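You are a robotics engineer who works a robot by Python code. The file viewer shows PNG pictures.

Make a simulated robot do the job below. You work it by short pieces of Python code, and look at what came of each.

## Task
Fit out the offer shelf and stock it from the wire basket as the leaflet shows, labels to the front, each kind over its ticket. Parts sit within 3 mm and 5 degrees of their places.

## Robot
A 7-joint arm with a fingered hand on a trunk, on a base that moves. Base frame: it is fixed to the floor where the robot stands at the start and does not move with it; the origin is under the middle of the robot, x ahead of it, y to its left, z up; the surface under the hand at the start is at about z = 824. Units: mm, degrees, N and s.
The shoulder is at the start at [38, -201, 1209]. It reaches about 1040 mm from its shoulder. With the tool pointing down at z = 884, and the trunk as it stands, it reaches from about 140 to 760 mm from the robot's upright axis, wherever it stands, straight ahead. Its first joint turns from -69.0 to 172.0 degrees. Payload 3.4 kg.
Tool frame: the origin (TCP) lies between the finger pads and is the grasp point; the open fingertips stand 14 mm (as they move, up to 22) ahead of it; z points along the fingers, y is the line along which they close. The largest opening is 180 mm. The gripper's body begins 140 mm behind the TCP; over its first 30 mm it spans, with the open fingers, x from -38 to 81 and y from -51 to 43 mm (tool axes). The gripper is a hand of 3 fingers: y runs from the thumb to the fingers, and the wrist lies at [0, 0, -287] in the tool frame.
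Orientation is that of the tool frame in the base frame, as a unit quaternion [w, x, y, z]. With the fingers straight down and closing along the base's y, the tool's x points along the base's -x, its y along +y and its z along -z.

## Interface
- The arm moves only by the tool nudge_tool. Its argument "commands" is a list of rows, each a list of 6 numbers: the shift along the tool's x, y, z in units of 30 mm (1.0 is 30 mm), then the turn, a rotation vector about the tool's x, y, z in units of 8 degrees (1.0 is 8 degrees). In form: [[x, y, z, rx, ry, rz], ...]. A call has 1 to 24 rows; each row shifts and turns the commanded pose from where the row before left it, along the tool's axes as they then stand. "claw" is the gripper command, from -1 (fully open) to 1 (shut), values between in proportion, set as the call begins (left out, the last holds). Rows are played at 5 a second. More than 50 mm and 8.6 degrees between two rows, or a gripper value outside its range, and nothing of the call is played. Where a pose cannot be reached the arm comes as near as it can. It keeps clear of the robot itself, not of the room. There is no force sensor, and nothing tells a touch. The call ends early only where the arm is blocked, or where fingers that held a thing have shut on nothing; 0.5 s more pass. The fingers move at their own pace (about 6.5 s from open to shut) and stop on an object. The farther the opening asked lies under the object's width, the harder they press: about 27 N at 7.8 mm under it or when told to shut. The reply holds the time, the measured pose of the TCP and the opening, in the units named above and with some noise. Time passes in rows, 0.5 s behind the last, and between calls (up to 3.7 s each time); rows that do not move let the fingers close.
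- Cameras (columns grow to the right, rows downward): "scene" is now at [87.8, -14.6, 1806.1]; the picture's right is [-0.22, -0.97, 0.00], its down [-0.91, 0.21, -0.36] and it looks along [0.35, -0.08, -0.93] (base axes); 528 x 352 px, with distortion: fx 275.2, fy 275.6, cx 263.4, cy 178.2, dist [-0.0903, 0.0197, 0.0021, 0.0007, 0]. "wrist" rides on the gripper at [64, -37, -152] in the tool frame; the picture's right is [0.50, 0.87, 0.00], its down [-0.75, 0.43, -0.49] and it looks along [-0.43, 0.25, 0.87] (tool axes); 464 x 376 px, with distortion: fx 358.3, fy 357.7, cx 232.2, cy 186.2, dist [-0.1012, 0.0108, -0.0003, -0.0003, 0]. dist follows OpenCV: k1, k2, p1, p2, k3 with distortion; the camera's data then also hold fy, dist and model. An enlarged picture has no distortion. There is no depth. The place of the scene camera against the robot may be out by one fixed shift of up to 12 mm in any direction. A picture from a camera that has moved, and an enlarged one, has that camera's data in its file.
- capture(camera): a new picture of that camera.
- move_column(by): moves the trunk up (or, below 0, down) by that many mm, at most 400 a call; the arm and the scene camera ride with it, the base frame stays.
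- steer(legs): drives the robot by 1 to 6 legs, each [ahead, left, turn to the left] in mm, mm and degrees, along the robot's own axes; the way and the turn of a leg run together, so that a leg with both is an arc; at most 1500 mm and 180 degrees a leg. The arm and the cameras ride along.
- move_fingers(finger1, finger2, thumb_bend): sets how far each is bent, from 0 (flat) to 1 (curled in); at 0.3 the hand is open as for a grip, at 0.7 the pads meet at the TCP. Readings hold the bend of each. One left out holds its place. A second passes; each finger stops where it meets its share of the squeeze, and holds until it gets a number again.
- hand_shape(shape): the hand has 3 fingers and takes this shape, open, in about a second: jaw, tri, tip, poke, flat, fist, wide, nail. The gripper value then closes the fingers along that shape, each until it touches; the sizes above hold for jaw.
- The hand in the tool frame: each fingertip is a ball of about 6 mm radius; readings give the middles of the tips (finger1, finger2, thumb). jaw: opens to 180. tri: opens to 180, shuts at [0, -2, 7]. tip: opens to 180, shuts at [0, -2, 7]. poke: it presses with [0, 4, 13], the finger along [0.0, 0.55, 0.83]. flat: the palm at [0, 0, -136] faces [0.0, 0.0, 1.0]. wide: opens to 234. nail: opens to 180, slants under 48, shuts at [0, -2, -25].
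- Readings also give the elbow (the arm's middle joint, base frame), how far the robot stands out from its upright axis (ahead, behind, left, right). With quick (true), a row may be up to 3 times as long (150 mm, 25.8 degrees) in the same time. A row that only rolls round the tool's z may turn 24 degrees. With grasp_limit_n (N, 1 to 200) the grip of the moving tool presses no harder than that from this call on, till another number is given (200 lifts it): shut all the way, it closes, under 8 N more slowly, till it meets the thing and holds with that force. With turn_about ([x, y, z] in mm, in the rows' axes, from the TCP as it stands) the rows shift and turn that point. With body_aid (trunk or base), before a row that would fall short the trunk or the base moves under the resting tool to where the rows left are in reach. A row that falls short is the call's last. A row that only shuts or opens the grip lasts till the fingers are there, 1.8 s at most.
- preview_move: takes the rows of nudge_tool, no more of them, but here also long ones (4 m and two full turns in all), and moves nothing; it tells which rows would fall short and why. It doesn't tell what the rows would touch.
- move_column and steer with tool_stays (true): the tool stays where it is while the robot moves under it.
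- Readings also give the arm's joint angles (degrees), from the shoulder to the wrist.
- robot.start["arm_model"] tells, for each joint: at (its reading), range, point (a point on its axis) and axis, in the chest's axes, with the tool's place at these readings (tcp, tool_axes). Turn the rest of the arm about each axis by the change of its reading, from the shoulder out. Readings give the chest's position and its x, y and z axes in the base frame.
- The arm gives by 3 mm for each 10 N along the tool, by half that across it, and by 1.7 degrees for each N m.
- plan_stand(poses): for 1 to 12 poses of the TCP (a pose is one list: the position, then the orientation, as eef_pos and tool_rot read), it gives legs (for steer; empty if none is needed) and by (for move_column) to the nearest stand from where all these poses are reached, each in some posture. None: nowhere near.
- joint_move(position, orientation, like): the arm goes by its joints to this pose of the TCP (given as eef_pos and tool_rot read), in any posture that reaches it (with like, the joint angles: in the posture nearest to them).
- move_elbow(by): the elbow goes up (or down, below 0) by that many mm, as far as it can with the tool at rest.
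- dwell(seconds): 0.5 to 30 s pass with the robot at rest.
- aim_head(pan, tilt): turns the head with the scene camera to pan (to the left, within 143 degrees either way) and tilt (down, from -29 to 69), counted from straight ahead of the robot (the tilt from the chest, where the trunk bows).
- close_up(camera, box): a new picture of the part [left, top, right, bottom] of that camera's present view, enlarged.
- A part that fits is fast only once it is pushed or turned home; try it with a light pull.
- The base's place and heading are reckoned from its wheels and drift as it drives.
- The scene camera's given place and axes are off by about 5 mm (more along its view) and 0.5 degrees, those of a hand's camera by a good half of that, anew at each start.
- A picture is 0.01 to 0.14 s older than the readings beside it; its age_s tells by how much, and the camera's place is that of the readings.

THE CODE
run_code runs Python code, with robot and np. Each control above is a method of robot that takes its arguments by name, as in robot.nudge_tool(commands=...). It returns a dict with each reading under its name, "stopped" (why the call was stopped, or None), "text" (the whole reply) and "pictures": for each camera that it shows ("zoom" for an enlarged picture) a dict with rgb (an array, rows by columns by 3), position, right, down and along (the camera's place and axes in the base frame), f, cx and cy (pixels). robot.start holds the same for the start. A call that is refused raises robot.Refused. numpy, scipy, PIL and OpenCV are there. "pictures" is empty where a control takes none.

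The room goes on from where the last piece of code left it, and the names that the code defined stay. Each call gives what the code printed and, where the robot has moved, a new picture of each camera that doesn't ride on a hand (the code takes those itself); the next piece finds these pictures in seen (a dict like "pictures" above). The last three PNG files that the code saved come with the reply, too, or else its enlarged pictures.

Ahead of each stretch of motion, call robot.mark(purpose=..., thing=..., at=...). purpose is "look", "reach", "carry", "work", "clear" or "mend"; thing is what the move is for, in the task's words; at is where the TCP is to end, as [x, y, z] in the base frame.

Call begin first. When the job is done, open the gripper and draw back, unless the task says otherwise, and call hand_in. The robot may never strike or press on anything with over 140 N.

Request:
begin()

```text
The code runs in /workdir/runs/start0.
time_s: 0.0
eef_pos: [465.5, 242.0, 1228.6]
tool_rot: [-0.001, -0.001, 1.0, 0.0]
width: 179.9
shape: jaw
bend: [0.3, 0.3, 0.3]
fingertips: [[83.2, 48.0, 7.0], [-83.5, 47.8, 6.6], [-0.2, -95.8, 7.5]]
joint angles: [115.4, -14.3, -64.4, 69.2, 104.4, -115.2, 1.5]
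elbow: [370.2, -79.1, 1356.8]
trunk travel left (down, up): [-316.0, 226.0]
robot x, y, heading: [0.0, -1.0, -0.2]
stands out: [557.0, 256.0, 299.0, 273.0]
chest position: [21.7, -0.8, 1209.3]
chest axes: [[0.9981, 0.0, -0.0618], [0.0, 1.0, 0.0005], [0.0618, -0.0005, 0.9981]]
head pan, tilt: [-12.9, 68.8]
at 0 s; pictures: scene
```

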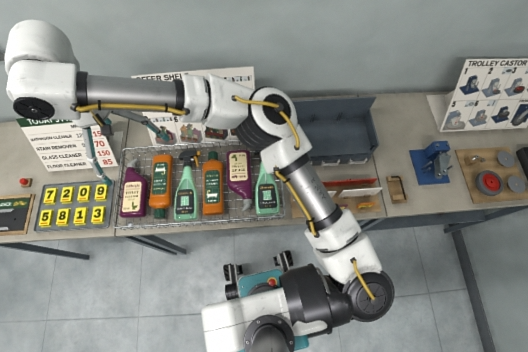

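```python
from PIL import Image
import cv2
print(robot.start.keys())
print(robot.start['arm_model'])
def save(p,name,scale=1):
    im=Image.fromarray(p['rgb'])
    if scale!=1: im=im.resize((int(im.width*scale),int(im.height*scale)),Image.LANCZOS)
    im.save(name)
r=robot.capture(camera='scene'); S0=r['pictures']['scene']; save(S0,'s0.png',3)
print({k:v for k,v in S0.items() if k!='rgb'})
r=robot.capture(camera='wrist'); W0=r['pictures']['wrist']; save(W0,'w0.png',2.5)
print({k:v for k,v in W0.items() if k!='rgb'})
```

```text
dict_keys(['stopped', 'text', 'time_s', 'eef_pos', 'tool_rot', 'width', 'shape', 'bend', 'fingertips', 'joint angles', 'elbow', 'trunk travel left (down, up)', 'robot x, y, heading', 'stands out', 'chest position', 'chest axes', 'head pan, tilt', 'pictures', 'arm_model'])
{'at': [115.39, -14.26, -64.41, 69.18, 104.39, -115.18, 1.48], 'range': [[-66.0, 170.0], [-23.0, 147.0], [-147.0, 147.0], [2.0, 144.0], [-164.0, 164.0], [-115.0, 115.0], [-172.0, 172.0]], 'point': [[16.0, -125.5, 0.5], [16.0, -200.4, 0.5], [116.9, -172.0, 48.8], [340.0, -77.5, 170.9], [364.9, 22.7, 228.2], [418.9, 243.0, 334.5], [422.4, 243.0, 279.7]], 'axis': [[0.0, -1.0, 0.0005], [0.4317, -0.0004, -0.902], [0.8742, 0.2464, 0.4183], [-0.2935, -0.4182, 0.8597], [-0.0507, 0.9048, 0.4228], [0.9976, 0.0259, 0.0641], [0.0641, -0.0004, -0.9979]], 'slides': [False, False, False, False, False, False, False], 'tcp': [437.3, 242.9, 47.9], 'tool_axes': [[-0.9979, -0.0001, -0.0641], [0.0, 1.0, -0.0004], [0.0641, -0.0004, -0.9979]]}
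{'position': array([  87.8,  -14.6, 1806.1]), 'right': array([-2.239e-01, -9.746e-01,  3.000e-04]), 'down': array([-0.9096,  0.2088, -0.3593]), 'along': array([ 0.3501, -0.0807, -0.9332]), 'f': 275.2, 'cx': 263.4, 'cy': 178.2, 'fy': 275.6, 'dist': array([-0.0903,  0.0197,  0.0021,  0.0007,  0.    ]), 'model': 'radial', 'age_s': 0.032}
{'position': array([ 400.9,  206. , 1378.7]), 'right': array([-5.003e-01,  8.658e-01,  8.000e-04]), 'down': array([0.7541, 0.4353, 0.4918]), 'along': array([ 0.4255,  0.2466, -0.8707]), 'f': 358.3, 'cx': 232.2, 'cy': 186.2, 'fy': 357.7, 'dist': array([-0.1012,  0.0108, -0.0003, -0.0003,  0.    ]), 'model': 'radial', 'age_s': 0.05}
at 0 s; pictures: s0.png, w0.png
```

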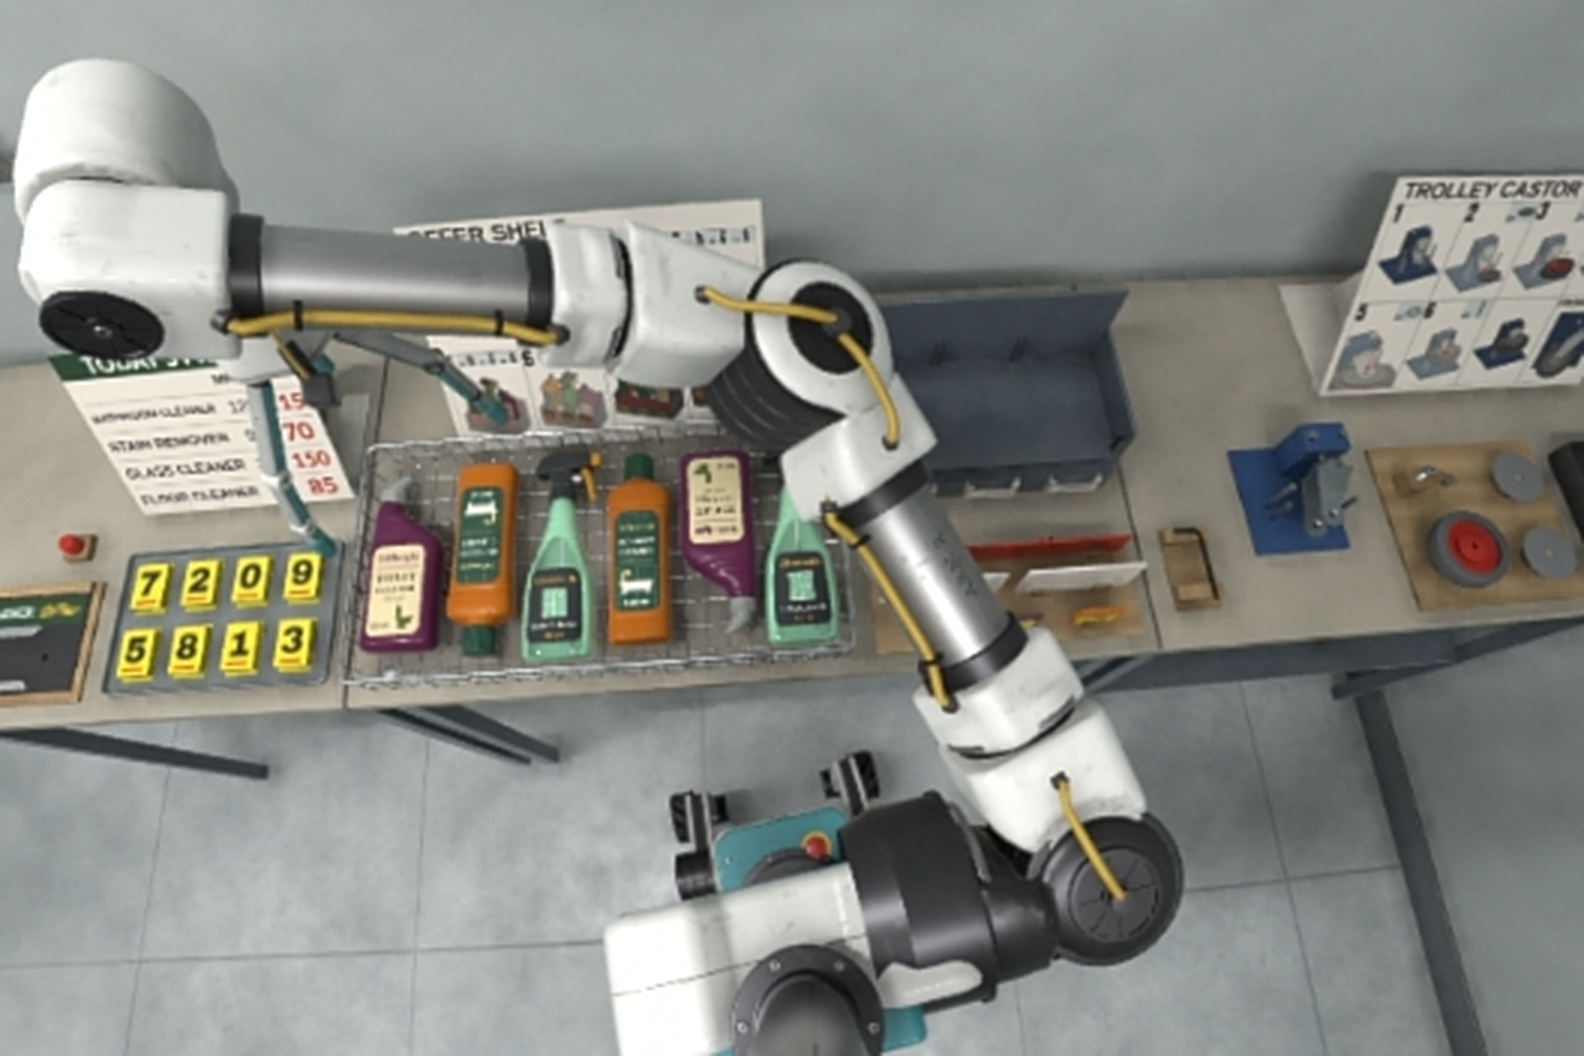

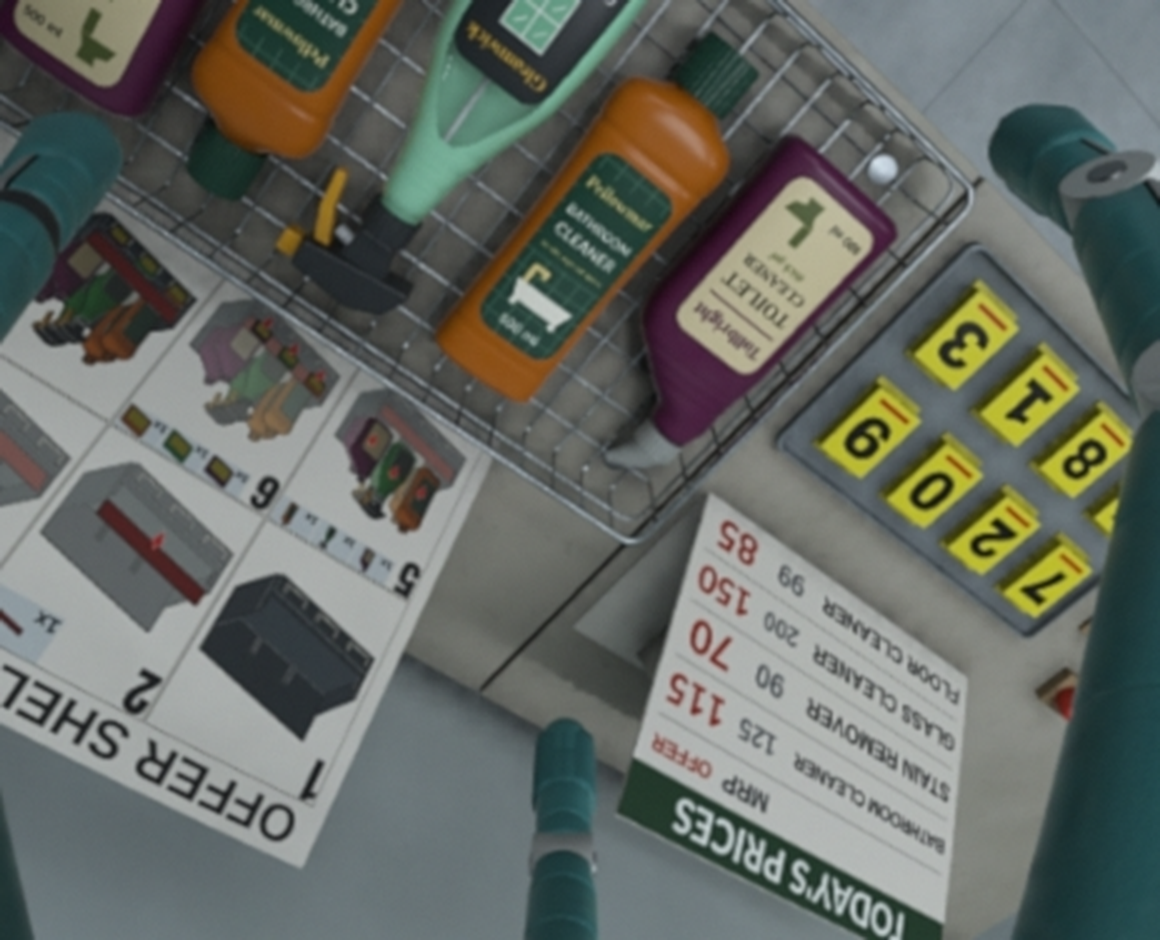

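```python
def zoom(cam,box,name=None,rot=0,scale=1):
    r=robot.close_up(camera=cam,box=box); p=r['pictures']['zoom']
    if name:
        im=Image.fromarray(p['rgb'])
        if scale!=1: im=im.resize((int(im.width*scale),int(im.height*scale)),Image.LANCZOS)
        if rot: im=im.rotate(rot,expand=True,resample=Image.BICUBIC)
        im.save(name)
    return p
p=zoom('wrist',[0,150,160,310],'a.png',rot=205,scale=1.5)
print(p['rgb'].shape,{k:v for k,v in p.items() if k!='rgb'})
p=zoom('wrist',[40,110,190,250],'b.png',rot=205,scale=1.5)
p=zoom('wrist',[0,70,100,170],'c.png',rot=205,scale=1.5)
```

```text
(380, 464, 3) {'position': array([ 400.9,  206. , 1378.7]), 'right': array([-5.003e-01,  8.658e-01,  8.000e-04]), 'down': array([0.7541, 0.4353, 0.4918]), 'along': array([ 0.4255,  0.2466, -0.8707]), 'f': 803.3, 'cx': 569.7, 'cy': 85.0, 'age_s': 0.05}
at 0 s; pictures: a.png, b.png, c.png
```

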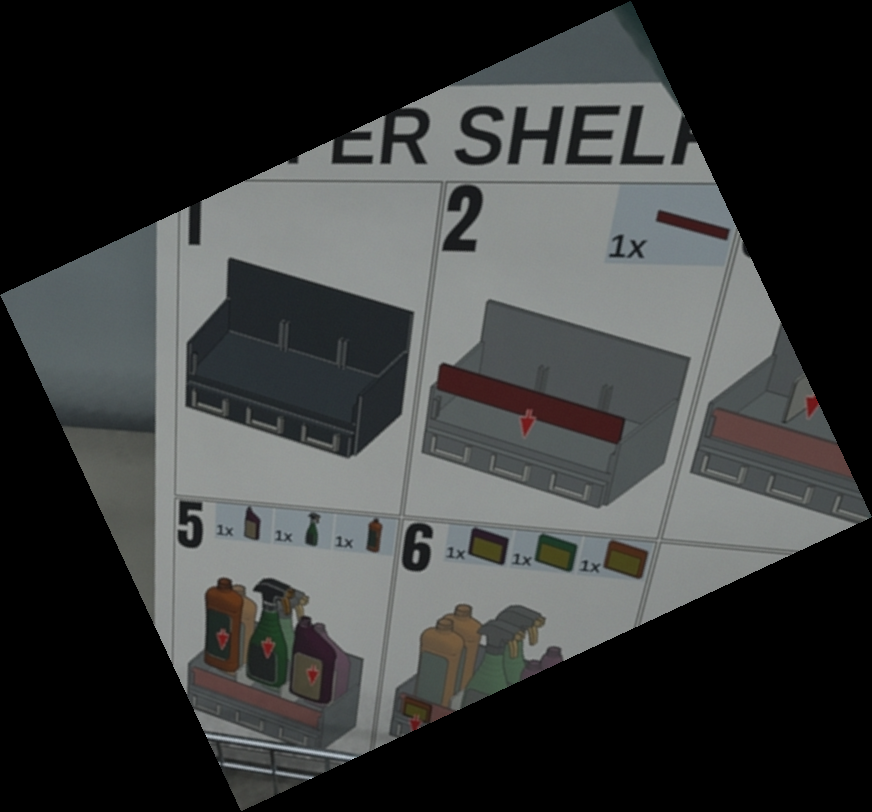

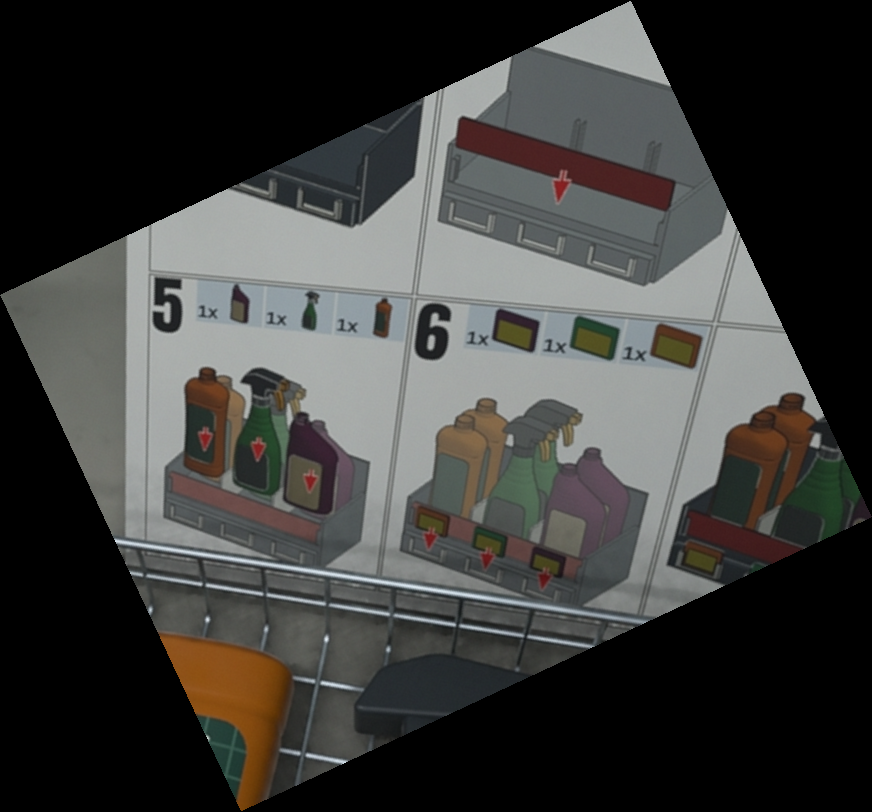

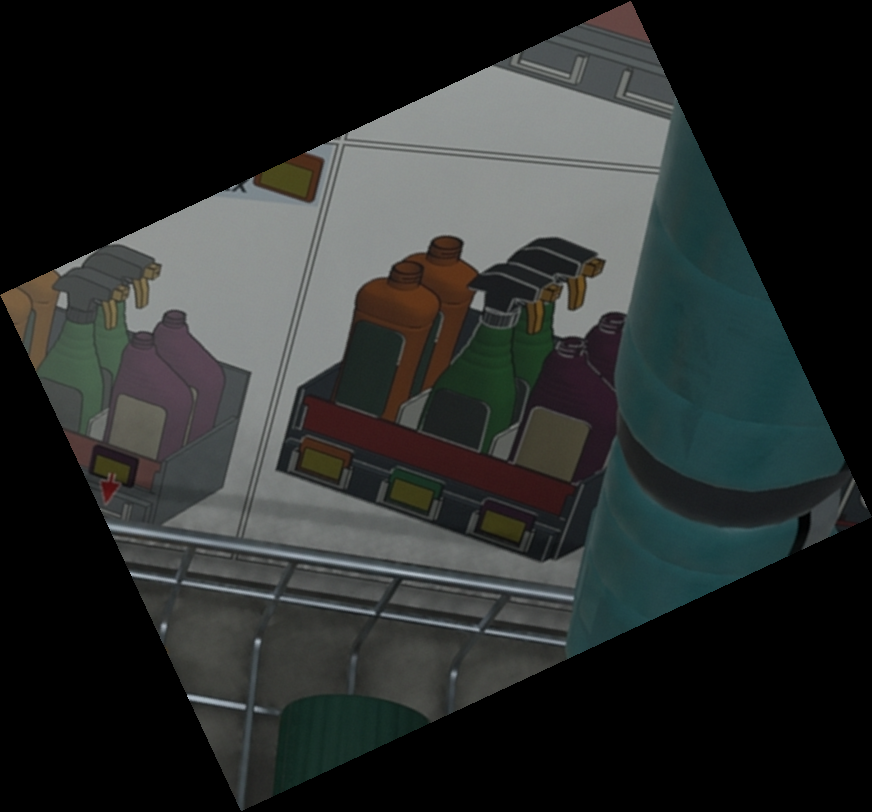

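```python
p=zoom('scene',[285,85,395,175],'a.png',scale=2)
print(p['rgb'].shape,{k:v for k,v in p.items() if k!='rgb'})
p=zoom('scene',[285,160,395,230],'b.png',scale=2)
p=zoom('scene',[110,130,300,240],'c.png',scale=2.5)
```

```text
(354, 528, 3) {'position': array([  87.8,  -14.6, 1806.1]), 'right': array([-2.239e-01, -9.746e-01,  3.000e-04]), 'down': array([-0.9096,  0.2088, -0.3593]), 'along': array([ 0.3501, -0.0807, -0.9332]), 'f': 1046.9, 'cx': -35.5, 'cy': 366.1, 'age_s': 0.032}
at 0 s; pictures: a.png, b.png, c.png
```

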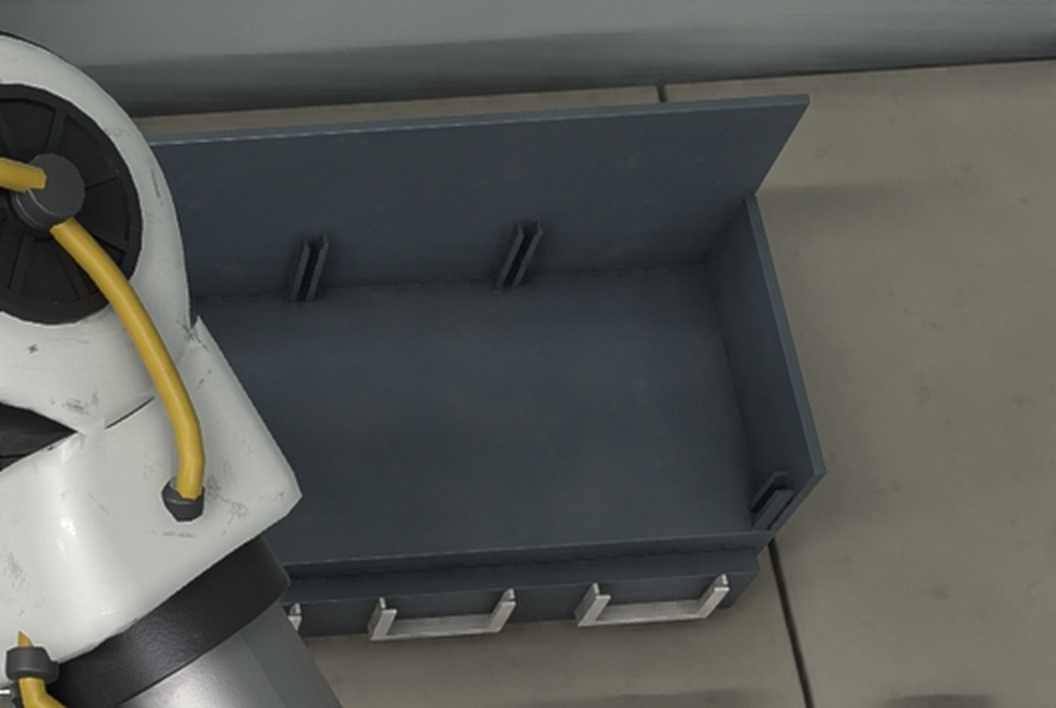

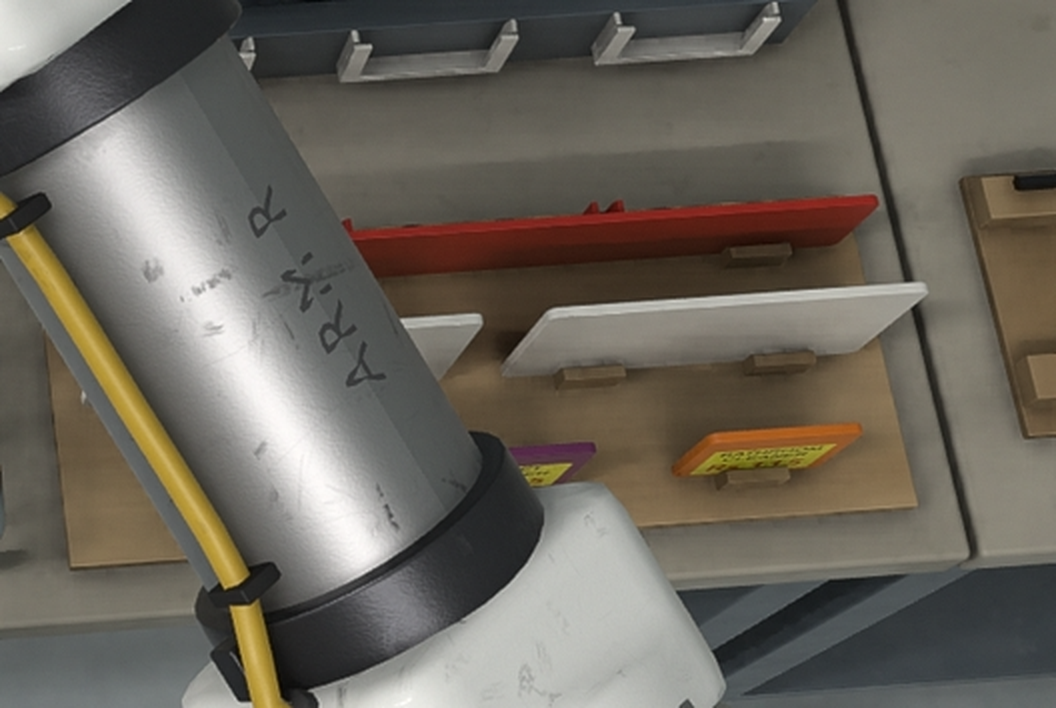

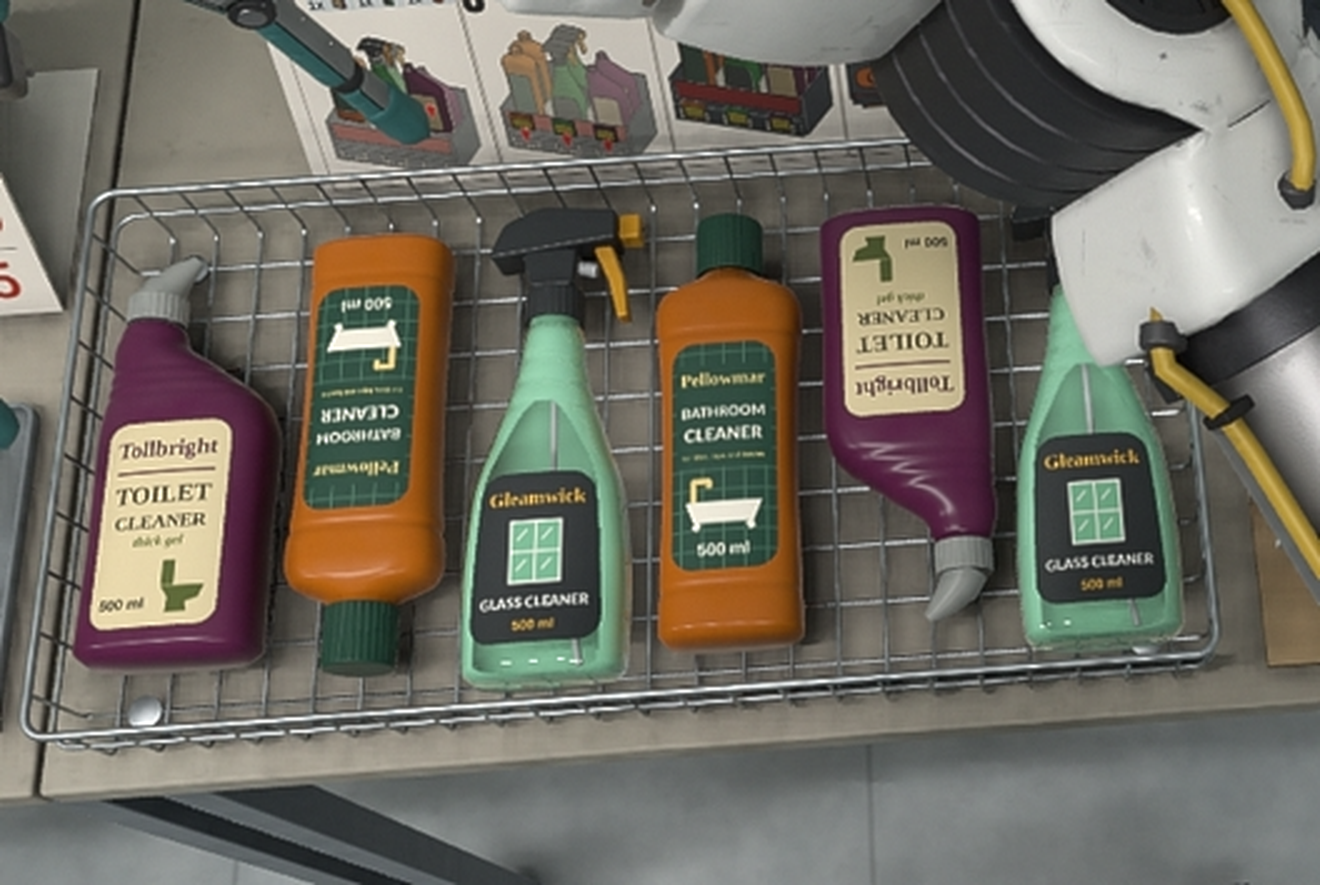

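```python
from scipy.spatial.transform import Rotation as Rot, Slerp
np.set_printoptions(precision=2,suppress=True,linewidth=160)
def Kd(p):
    K=np.array([[p['f'],0,p['cx']],[0,p.get('fy',p['f']),p['cy']],[0,0,1.]])
    return K,np.array(p.get('dist',np.zeros(5)),float)
def camR(p): 
    M=np.stack([p['right'],p['down'],p['along']],1).astype(float)
    u,s,vt=np.linalg.svd(M); return u@vt
def ray(p,u,v,scale=1):
    K,d=Kd(p)
    u=(u+.5)/scale-.5; v=(v+.5)/scale-.5
    n=cv2.undistortPointsIter(np.array([[[u,v]]],float),K,d,None,None,(3,50,1e-9))[0,0]
    D=camR(p)@np.array([n[0],n[1],1.]); return np.array(p['position'],float),D/np.linalg.norm(D)
def onz(p,u,v,z,scale=1):
    o,d=ray(p,u,v,scale); return o+d*(z-o[2])/d[2]
def proj(p,P,scale=1):
    K,d=Kd(p); P=np.atleast_2d(np.array(P,float))
    c=(P-p['position'])@camR(p)
    uv=cv2.projectPoints(c,np.zeros(3),np.zeros(3),K,d)[0][:,0]
    return (uv+.5)*scale-.5
def tri(rays):
    A=np.zeros((3,3));b=np.zeros(3)
    for o,d in rays:
        M=np.eye(3)-np.outer(d,d);A+=M;b+=M@o
    X=np.linalg.solve(A,b)
    return X,[round(float(np.linalg.norm(np.cross(X-o,d))),2) for o,d in rays]
for n,(u,v) in dict(edgeL=(346,708),edgeR=(1160,648),backR=(1075,280),trayFL=(875,654),trayFR=(1142,633),shelfFR=(1103,485),leafBL=(457,436),bask1=(347,680),bask2=(855,650),bask3=(368,447)).items():
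    print(n,onz(S0,u,v,820,3))
# stereo on table points
print(tri([ray(S0,389,677,3),ray(W0,882,168,2.5)]))
print(tri([ray(S0,353,497,3),ray(W0,709,493,2.5)]))
print(tri([ray(S0,394,228,3),ray(W0,302,866,2.5)]))
```

```text
edgeL [360.93 479.02 820.  ]
edgeR [ 211.01 -511.5   820.  ]
backR [ 760.31 -602.18  820.  ]
trayFL [ 284.96 -164.67  820.  ]
trayFR [ 234.22 -496.15  820.  ]
shelfFR [ 435.54 -519.7   820.  ]
leafBL [702.38 312.7  820.  ]
bask1 [395.48 476.22 820.  ]
bask2 [ 295.24 -142.2   820.  ]
bask3 [715.16 436.87 820.  ]
(array([398.1 , 434.62, 787.07]), [2.99, 2.99])
(array([655.87, 467.9 , 798.74]), [1.95, 1.95])
(array([ 830.3 ,  282.78, 1081.78]), [1.23, 1.23])
at 0 s; pictures: none, as the robot has not moved
```

```python
AM=robot.start['arm_model']
Q0=np.array(AM['at']);QR=np.array(AM['range']);PT=np.array(AM['point']);AX=np.array(AM['axis']);AX/=np.linalg.norm(AX,axis=1)[:,None]
def q2R(q): return Rot.from_quat([q[1],q[2],q[3],q[0]]).as_matrix()
def R2q(R):
    x,y,z,w=Rot.from_matrix(R).as_quat(); return [float(w),float(x),float(y),float(z)]
def rv(a,deg):
    a=np.array(a,float);a=a/np.linalg.norm(a);t=np.radians(deg)
    K=np.array([[0,-a[2],a[1]],[a[2],0,-a[0]],[-a[1],a[0],0]]);return np.eye(3)+np.sin(t)*K+(1-np.cos(t))*K@K
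def fk(q,chest):
    cp,cR=chest
    R=cR.copy();t=cp.copy();pts=[];axs=[]
    for i in range(7):
        pts.append(R@PT[i]+t);axs.append(R@AX[i])
        Ri=rv(AX[i],q[i]-Q0[i]);t=t+R@(PT[i]-Ri@PT[i]);R=R@Ri
    return R@np.array(AM['tcp'])+t,R@np.array(AM['tool_axes']).T,np.array(pts),np.array(axs)
def chest_of(r): return np.array(r['chest position'],float),np.array(r['chest axes'],float).T
st=robot.start
print(fk(st['joint angles'],chest_of(st)))
print(fk([0,0,0,0,0,0,0],(np.zeros(3),np.eye(3))))
p=zoom('scene',[60,95,180,195],'a.png',scale=2.5)
p=zoom('wrist',[180,270,270,376],'b.png',scale=2)
p=zoom('wrist',[370,20,464,180],'c.png',scale=2)
print(robot.capture(camera='wrist')['text'])
```

```text
(array([ 460.69,  242.3 , 1230.19]), array([[-1., -0.,  0.],
       [-0.,  1., -0.],
       [-0., -0., -1.]]), array([[  37.7 , -126.3 , 1208.75],
       [  37.7 , -201.2 , 1208.71],
       [ 141.37, -172.75, 1250.71],
       [ 371.51,  -78.13, 1358.86],
       [ 399.79,   22.08, 1414.55],
       [ 460.  ,  242.41, 1517.38],
       [ 460.11,  242.41, 1462.47]]), array([[ 0.  , -1.  , -0.  ],
       [ 0.38,  0.  , -0.93],
       [ 0.9 ,  0.25,  0.36],
       [-0.24, -0.42,  0.88],
       [-0.03,  0.9 ,  0.43],
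       [ 1.  ,  0.03,  0.  ],
       [ 0.  , -0.  , -1.  ]]))
(array([   19.21,  -267.49, -1026.57]), array([[-0.,  1.,  0.],
       [ 1.,  0., -0.],
       [-0.,  0., -1.]]), array([[  16.  , -125.5 ,    0.5 ],
       [  15.97, -200.4 ,    0.55],
       [  16.36, -200.51, -114.86],
       [  49.38, -200.65, -384.16],
       [  17.61, -200.77, -497.89],
       [  18.3 , -267.32, -739.38],
       [  18.49, -267.34, -794.29]]), array([[ 0., -1.,  0.],
       [-1.,  0., -0.],
       [ 0., -0., -1.],
       [ 0., -1.,  0.],
       [ 0., -0., -1.],
       [ 0., -1.,  0.],
       [ 0., -0., -1.]]))
taken
at 0 s; pictures: a.png, b.png, c.png
```

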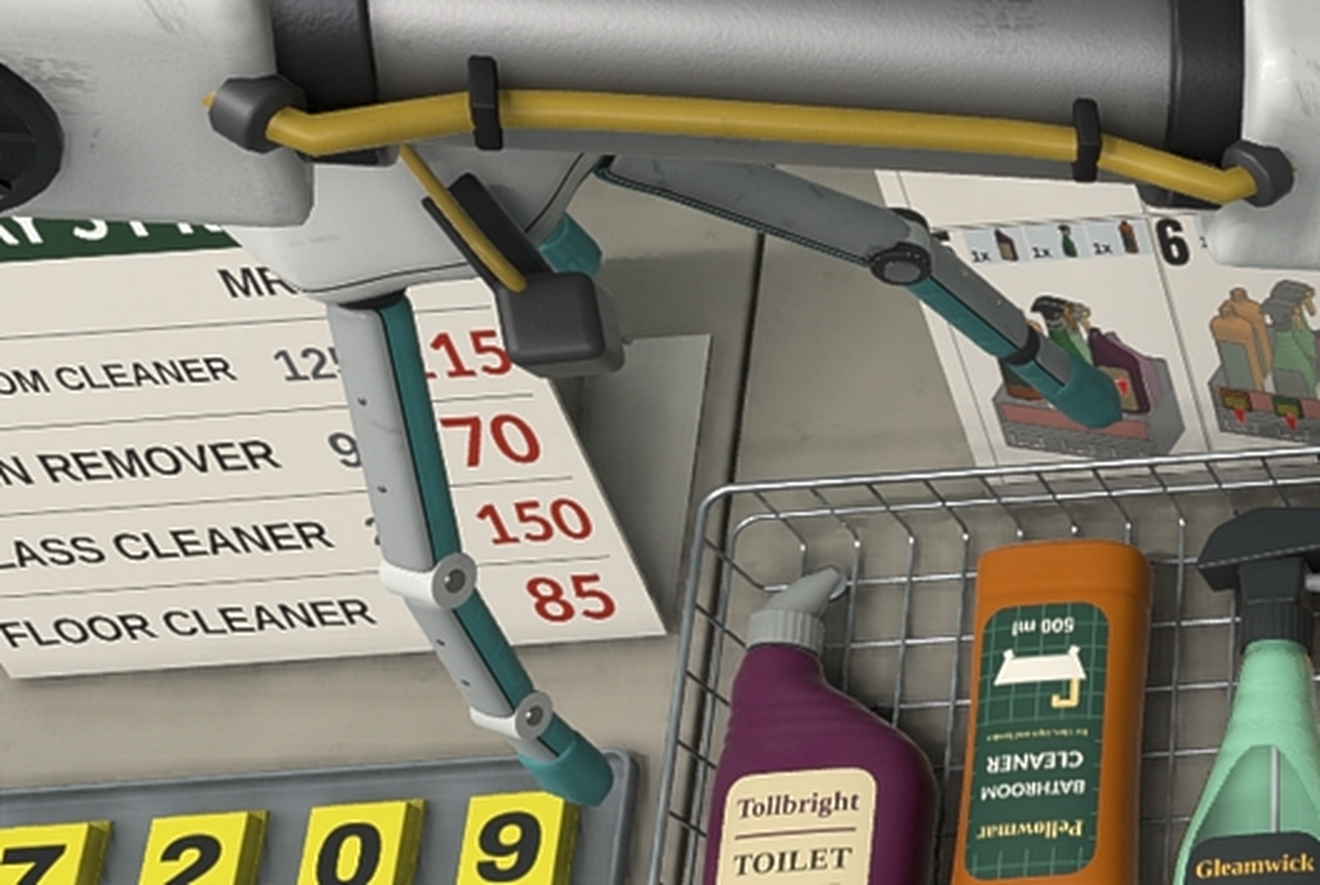

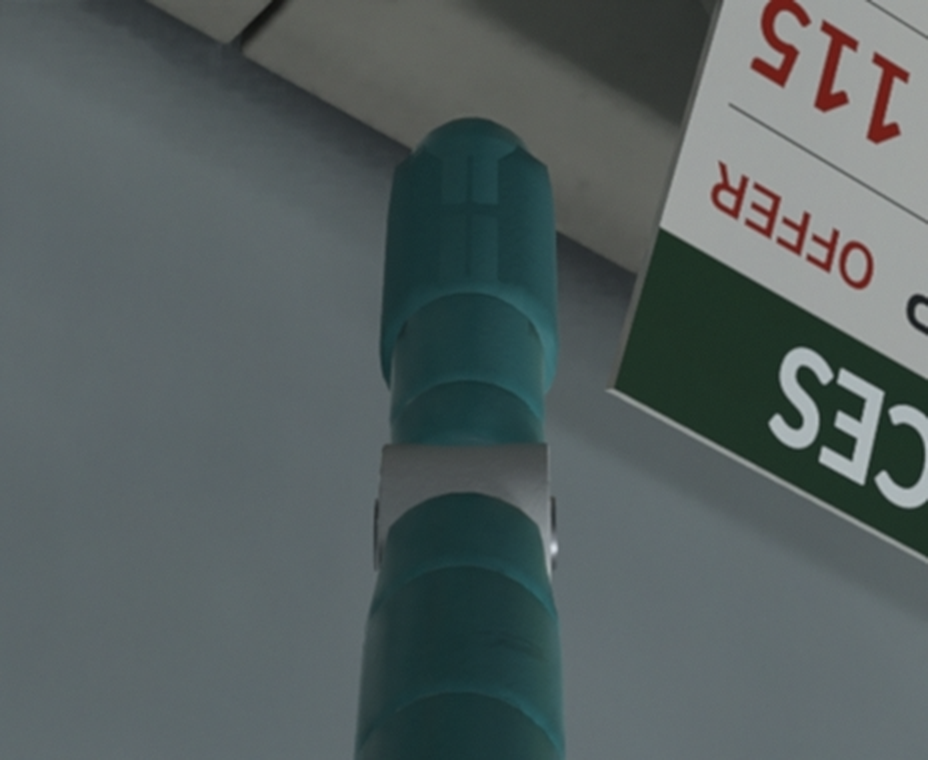

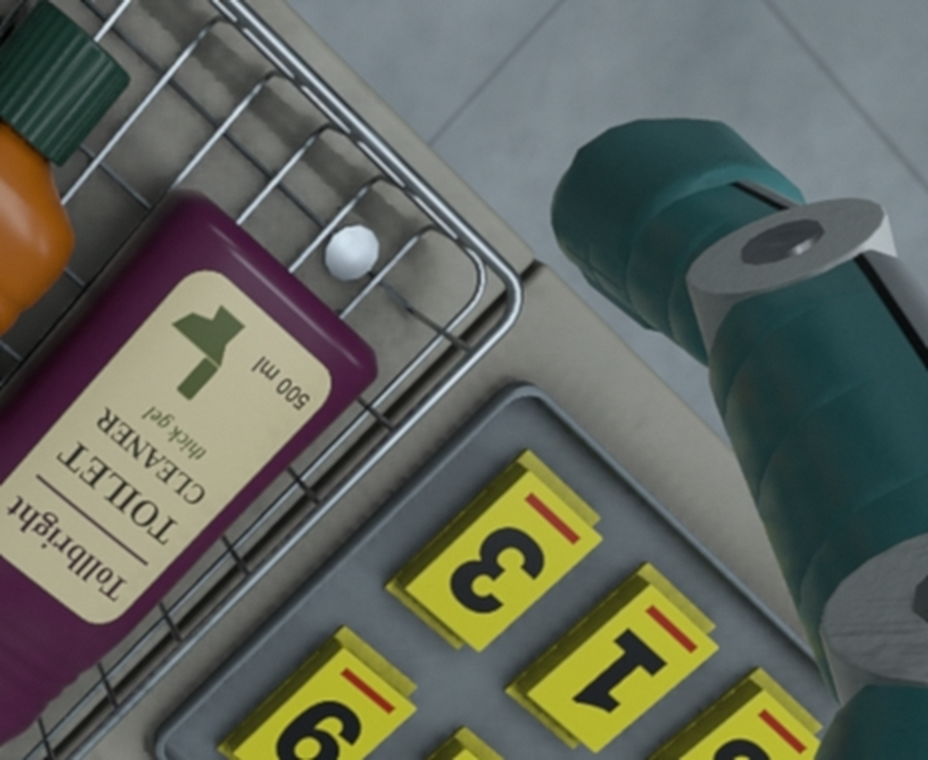

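```python
def ortho(p,O,U,V,urange,vrange,res=1.0,grid=None):
    # image x = along U from urange[0] to urange[1]; image y = along V from vrange[0] to vrange[1]
    us=np.arange(urange[0],urange[1],np.sign(urange[1]-urange[0])/res);vs=np.arange(vrange[0],vrange[1],np.sign(vrange[1]-vrange[0])/res)
    uu,vv=np.meshgrid(us,vs)
    P=np.array(O)+uu[...,None]*np.array(U)+vv[...,None]*np.array(V)
    c=(P-p['position'])@camR(p);K,d=Kd(p)
    x=c[...,0]/c[...,2];y=c[...,1]/c[...,2];r2=x*x+y*y
    k=1+d[0]*r2+d[1]*r2*r2
    xd=x*k+2*d[2]*x*y+d[3]*(r2+2*x*x);yd=y*k+d[2]*(r2+2*y*y)+2*d[3]*x*y
    im=cv2.remap(p['rgb'],(K[0,0]*xd+K[0,2]).astype('f4'),(K[1,1]*yd+K[1,2]).astype('f4'),cv2.INTER_CUBIC)
    if grid:
        ov=im.copy()
        for g in np.arange(np.ceil(min(urange)/grid)*grid,max(urange),grid):
            i=int(round(abs(g-urange[0])*res));cv2.line(ov,(i,0),(i,im.shape[0]),(0,255,255),1);cv2.putText(im,'%g'%g,(i+2,12),0,.4,(255,255,0),1);cv2.putText(ov,'%g'%g,(i+2,12),0,.4,(255,255,0),1)
        for g in np.arange(np.ceil(min(vrange)/grid)*grid,max(vrange),grid):
            i=int(round(abs(g-vrange[0])*res));cv2.line(ov,(0,i),(im.shape[1],i),(0,255,255),1);cv2.putText(im,'%g'%g,(2,i-2),0,.4,(255,255,0),1);cv2.putText(ov,'%g'%g,(2,i-2),0,.4,(255,255,0),1)
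        im=cv2.addWeighted(im,.75,ov,.25,0)
    return im
def sv(im,n): Image.fromarray(im).save(n)
sv(ortho(S0,[0,0,820],[0,1,0],[1,0,0],(600,-700),(850,150),1.2,50),'a.png')
```

```text
at 0 s; pictures: a.png
```

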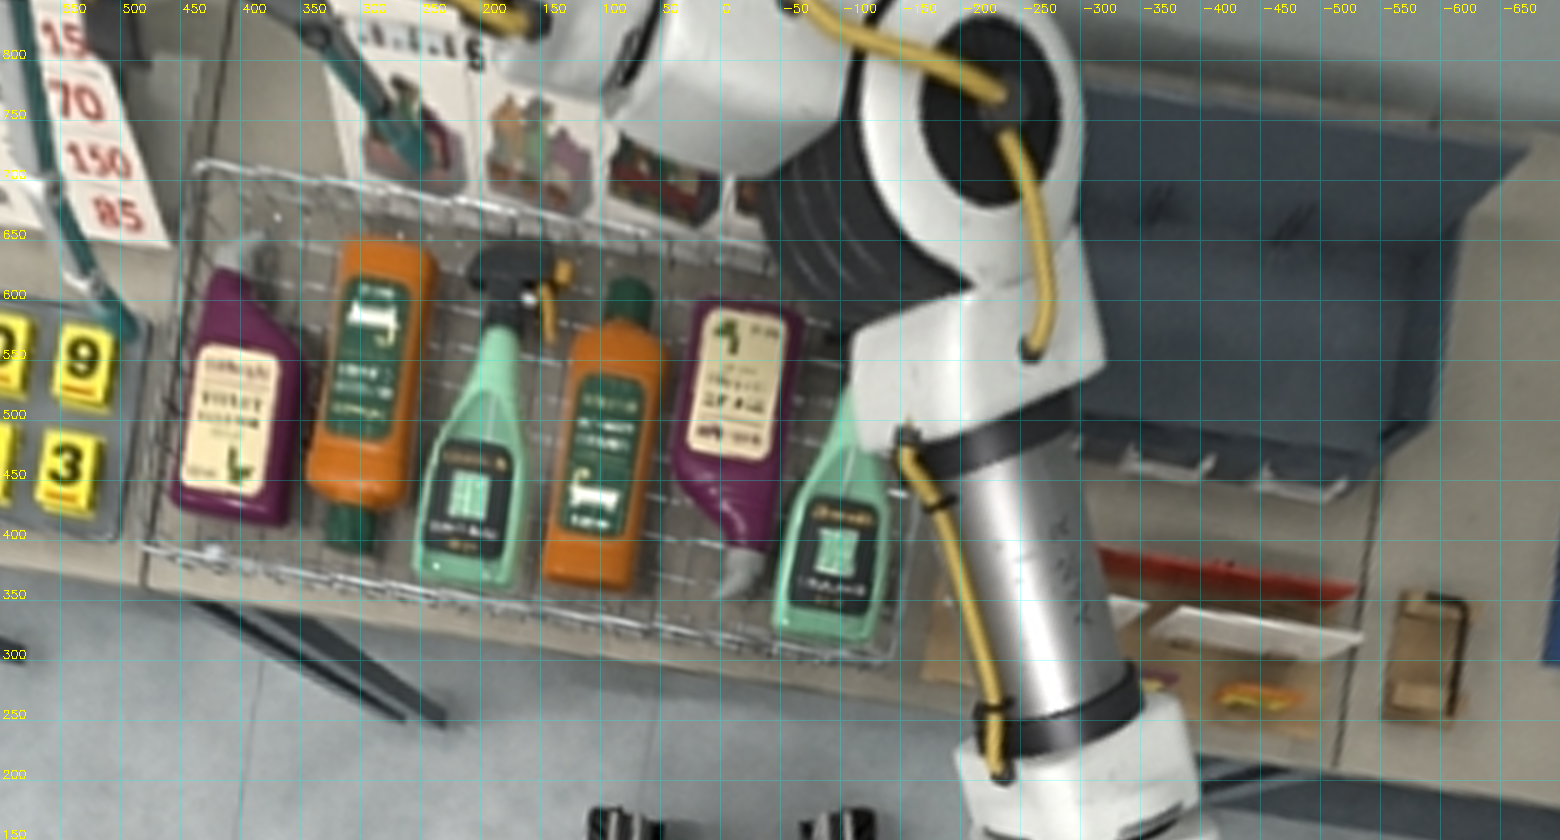

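```python
Z=np.array([0,0,1.])
RD=np.diag([-1.,1,-1])
def Rdown(yaw): return rv(Z,yaw)@RD
CUR={'p':np.array(st['eef_pos'],float),'R':q2R(st['tool_rot'])}
LAST=st
def path(wps,p0=None,R0=None,step=40,astep=7.5,ease=True):
    p0=CUR['p'] if p0 is None else p0;R0=CUR['R'] if R0 is None else R0
    P=[np.array(p0,float)];Rs=[R0]
    for p,R in wps: P.append(np.array(p,float));Rs.append(Rs[-1] if R is None else R)
    L=[max(np.linalg.norm(P[i+1]-P[i])/step,np.degrees(Rot.from_matrix(Rs[i].T@Rs[i+1]).magnitude())/astep,1e-6) for i in range(len(P)-1)]
    S=np.r_[0,np.cumsum(L)];tot=S[-1]
    n=int(np.ceil(tot))
    w=np.ones(n)
    if ease and tot>1.5:
        n=int(np.ceil(tot+1));w=np.ones(n);w[0]=w[-1]=.5
    s=np.cumsum(w)/w.sum()*tot;s=np.minimum(s,tot)
    sl=Slerp(S,Rot.from_matrix(Rs))
    return [(np.array([np.interp(x,S,[p[k] for p in P]) for k in range(3)]),sl(x).as_matrix()) for x in s]
def torows(poses,p0=None,R0=None):
    p=CUR['p'] if p0 is None else p0;R=CUR['R'] if R0 is None else R0;rows=[]
    for p2,R2 in poses:
        rows.append([float(x) for x in np.r_[R.T@(p2-p)/30,np.degrees(Rot.from_matrix(R.T@R2).as_rotvec())/8]]);p,R=p2,R2
    return rows
def rep(r,short=False):
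    global LAST
    LAST=r
    e=np.array(r['eef_pos'])-CUR['p'];a=np.degrees(Rot.from_matrix(q2R(r['tool_rot'])@CUR['R'].T).as_rotvec())
    print('t',r['time_s'],'pos',r['eef_pos'],'err',e,'aerr',a,'w',r['width'],'stop',r['stopped'])
    if not short: print('   q',r['joint angles'],'tips',r['fingertips'],'elbow',r['elbow'],'chest',r['chest position'])
def play(poses,**kw):
    r=None
    for i in range(0,len(poses),24):
        ch=poses[i:i+24];rows=torows(ch)
        r=robot.nudge_tool(commands=rows,**kw);kw={k:v for k,v in kw.items() if k in('body_aid',)}
        CUR['p'],CUR['R']=ch[-1]
        rep(r)
        if r['stopped']: print(r['text']);raise RuntimeError('stopped')
    return r
def go(wps,step=40,astep=7.5,ease=True,hold=0,**kw):
    ps=path(wps,step=step,astep=astep,ease=ease);ps+= [ps[-1]]*hold
    return play(ps,**kw)
def prev(wps):
    ps=path(wps)
    if len(ps)>24: ps=[ps[int(i)] for i in np.linspace(0,len(ps)-1,24)]
    r=robot.preview_move(commands=torows(ps));print(r['text']);return r
prev([([435,60,1195],Rdown(-32)),([385,-335,1060],Rdown(-98.6)),([378,-355,830],Rdown(-98.6))])
robot.mark(purpose='reach',thing='front rail of the offer shelf',at=[378,-355,830])
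r=go([([435,60,1195],Rdown(-32))])
print(r['text'],r['pictures'].keys())
W1=robot.capture(camera='wrist')['pictures']['wrist'];save(W1,'a.png',2.5)
```

```text
every row is in reach
fingertips at the last pose, as now bent (base frame): [[436.0, -280.0, 824.0], [410.0, -444.0, 824.0], [281.0, -340.0, 824.0]]
t 2.5 pos [432.2, 61.1, 1196.9] err [-2.8  1.1  1.9] aerr [ 0.    0.   -0.16] w 179.9 stop None
   q [125.2, 17.8, -80.6, 105.6, 124.8, -98.9, 35.1] tips [[83.2, 48.0, 7.0], [-83.5, 47.8, 6.6], [-0.2, -95.8, 7.5]] elbow [355.4, -291.8, 1411.0] chest [21.2, -1.8, 1209.5]
time_s: 2.5
eef_pos: [432.2, 61.1, 1196.9]
tool_rot: [0.0, 0.277, 0.961, 0.0]
width: 179.9
shape: jaw
bend: [0.3, 0.3, 0.3]
fingertips: [[83.2, 48.0, 7.0], [-83.5, 47.8, 6.6], [-0.2, -95.8, 7.5]]
joint angles: [125.2, 17.8, -80.6, 105.6, 124.8, -98.9, 35.1]
elbow: [355.4, -291.8, 1411.0]
joints allow a turn about the tool's z of: [170.0, -210.0]
trunk travel left (down, up): [-316.0, 226.0]
robot x, y, heading: [0.0, -0.9, -0.2]
stands out: [535.0, 256.0, 239.0, 356.0]
chest position: [21.2, -1.8, 1209.5]
chest axes: [[0.9981, 0.0001, -0.0614], [0.0, 1.0, 0.0024], [0.0614, -0.0024, 0.9981]]
head pan, tilt: [-12.9, 68.8] dict_keys([])
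at 2 s; pictures: scene, a.png
```

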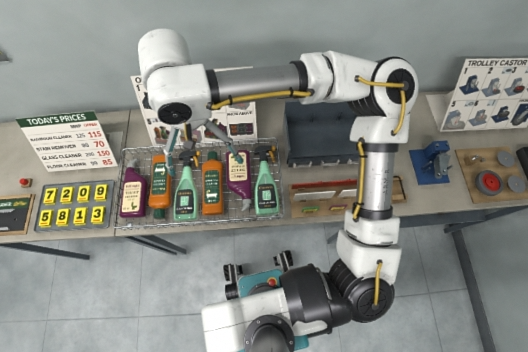

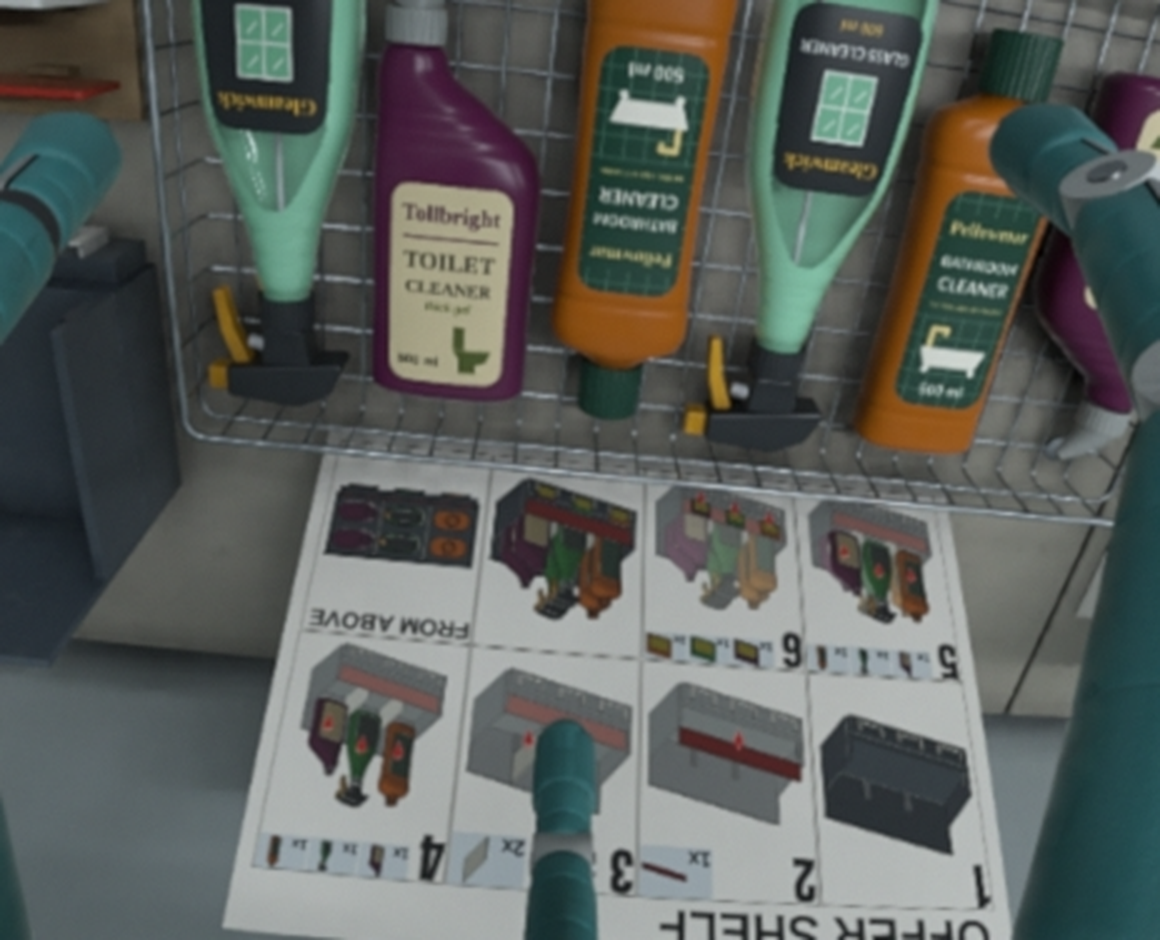

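```python
LA=zoom('wrist',[118,183,198,258],'a.png',rot=180,scale=2.5)
LB=zoom('wrist',[95,250,260,360],'b.png',rot=180,scale=2.5)
LC=zoom('wrist',[188,183,268,258],'c.png',rot=180,scale=2.5)
print(robot.capture(camera='wrist').keys())
```

```text
dict_keys(['stopped', 'text', 'taken', 'pictures'])
at 2 s; pictures: a.png, b.png, c.png
```

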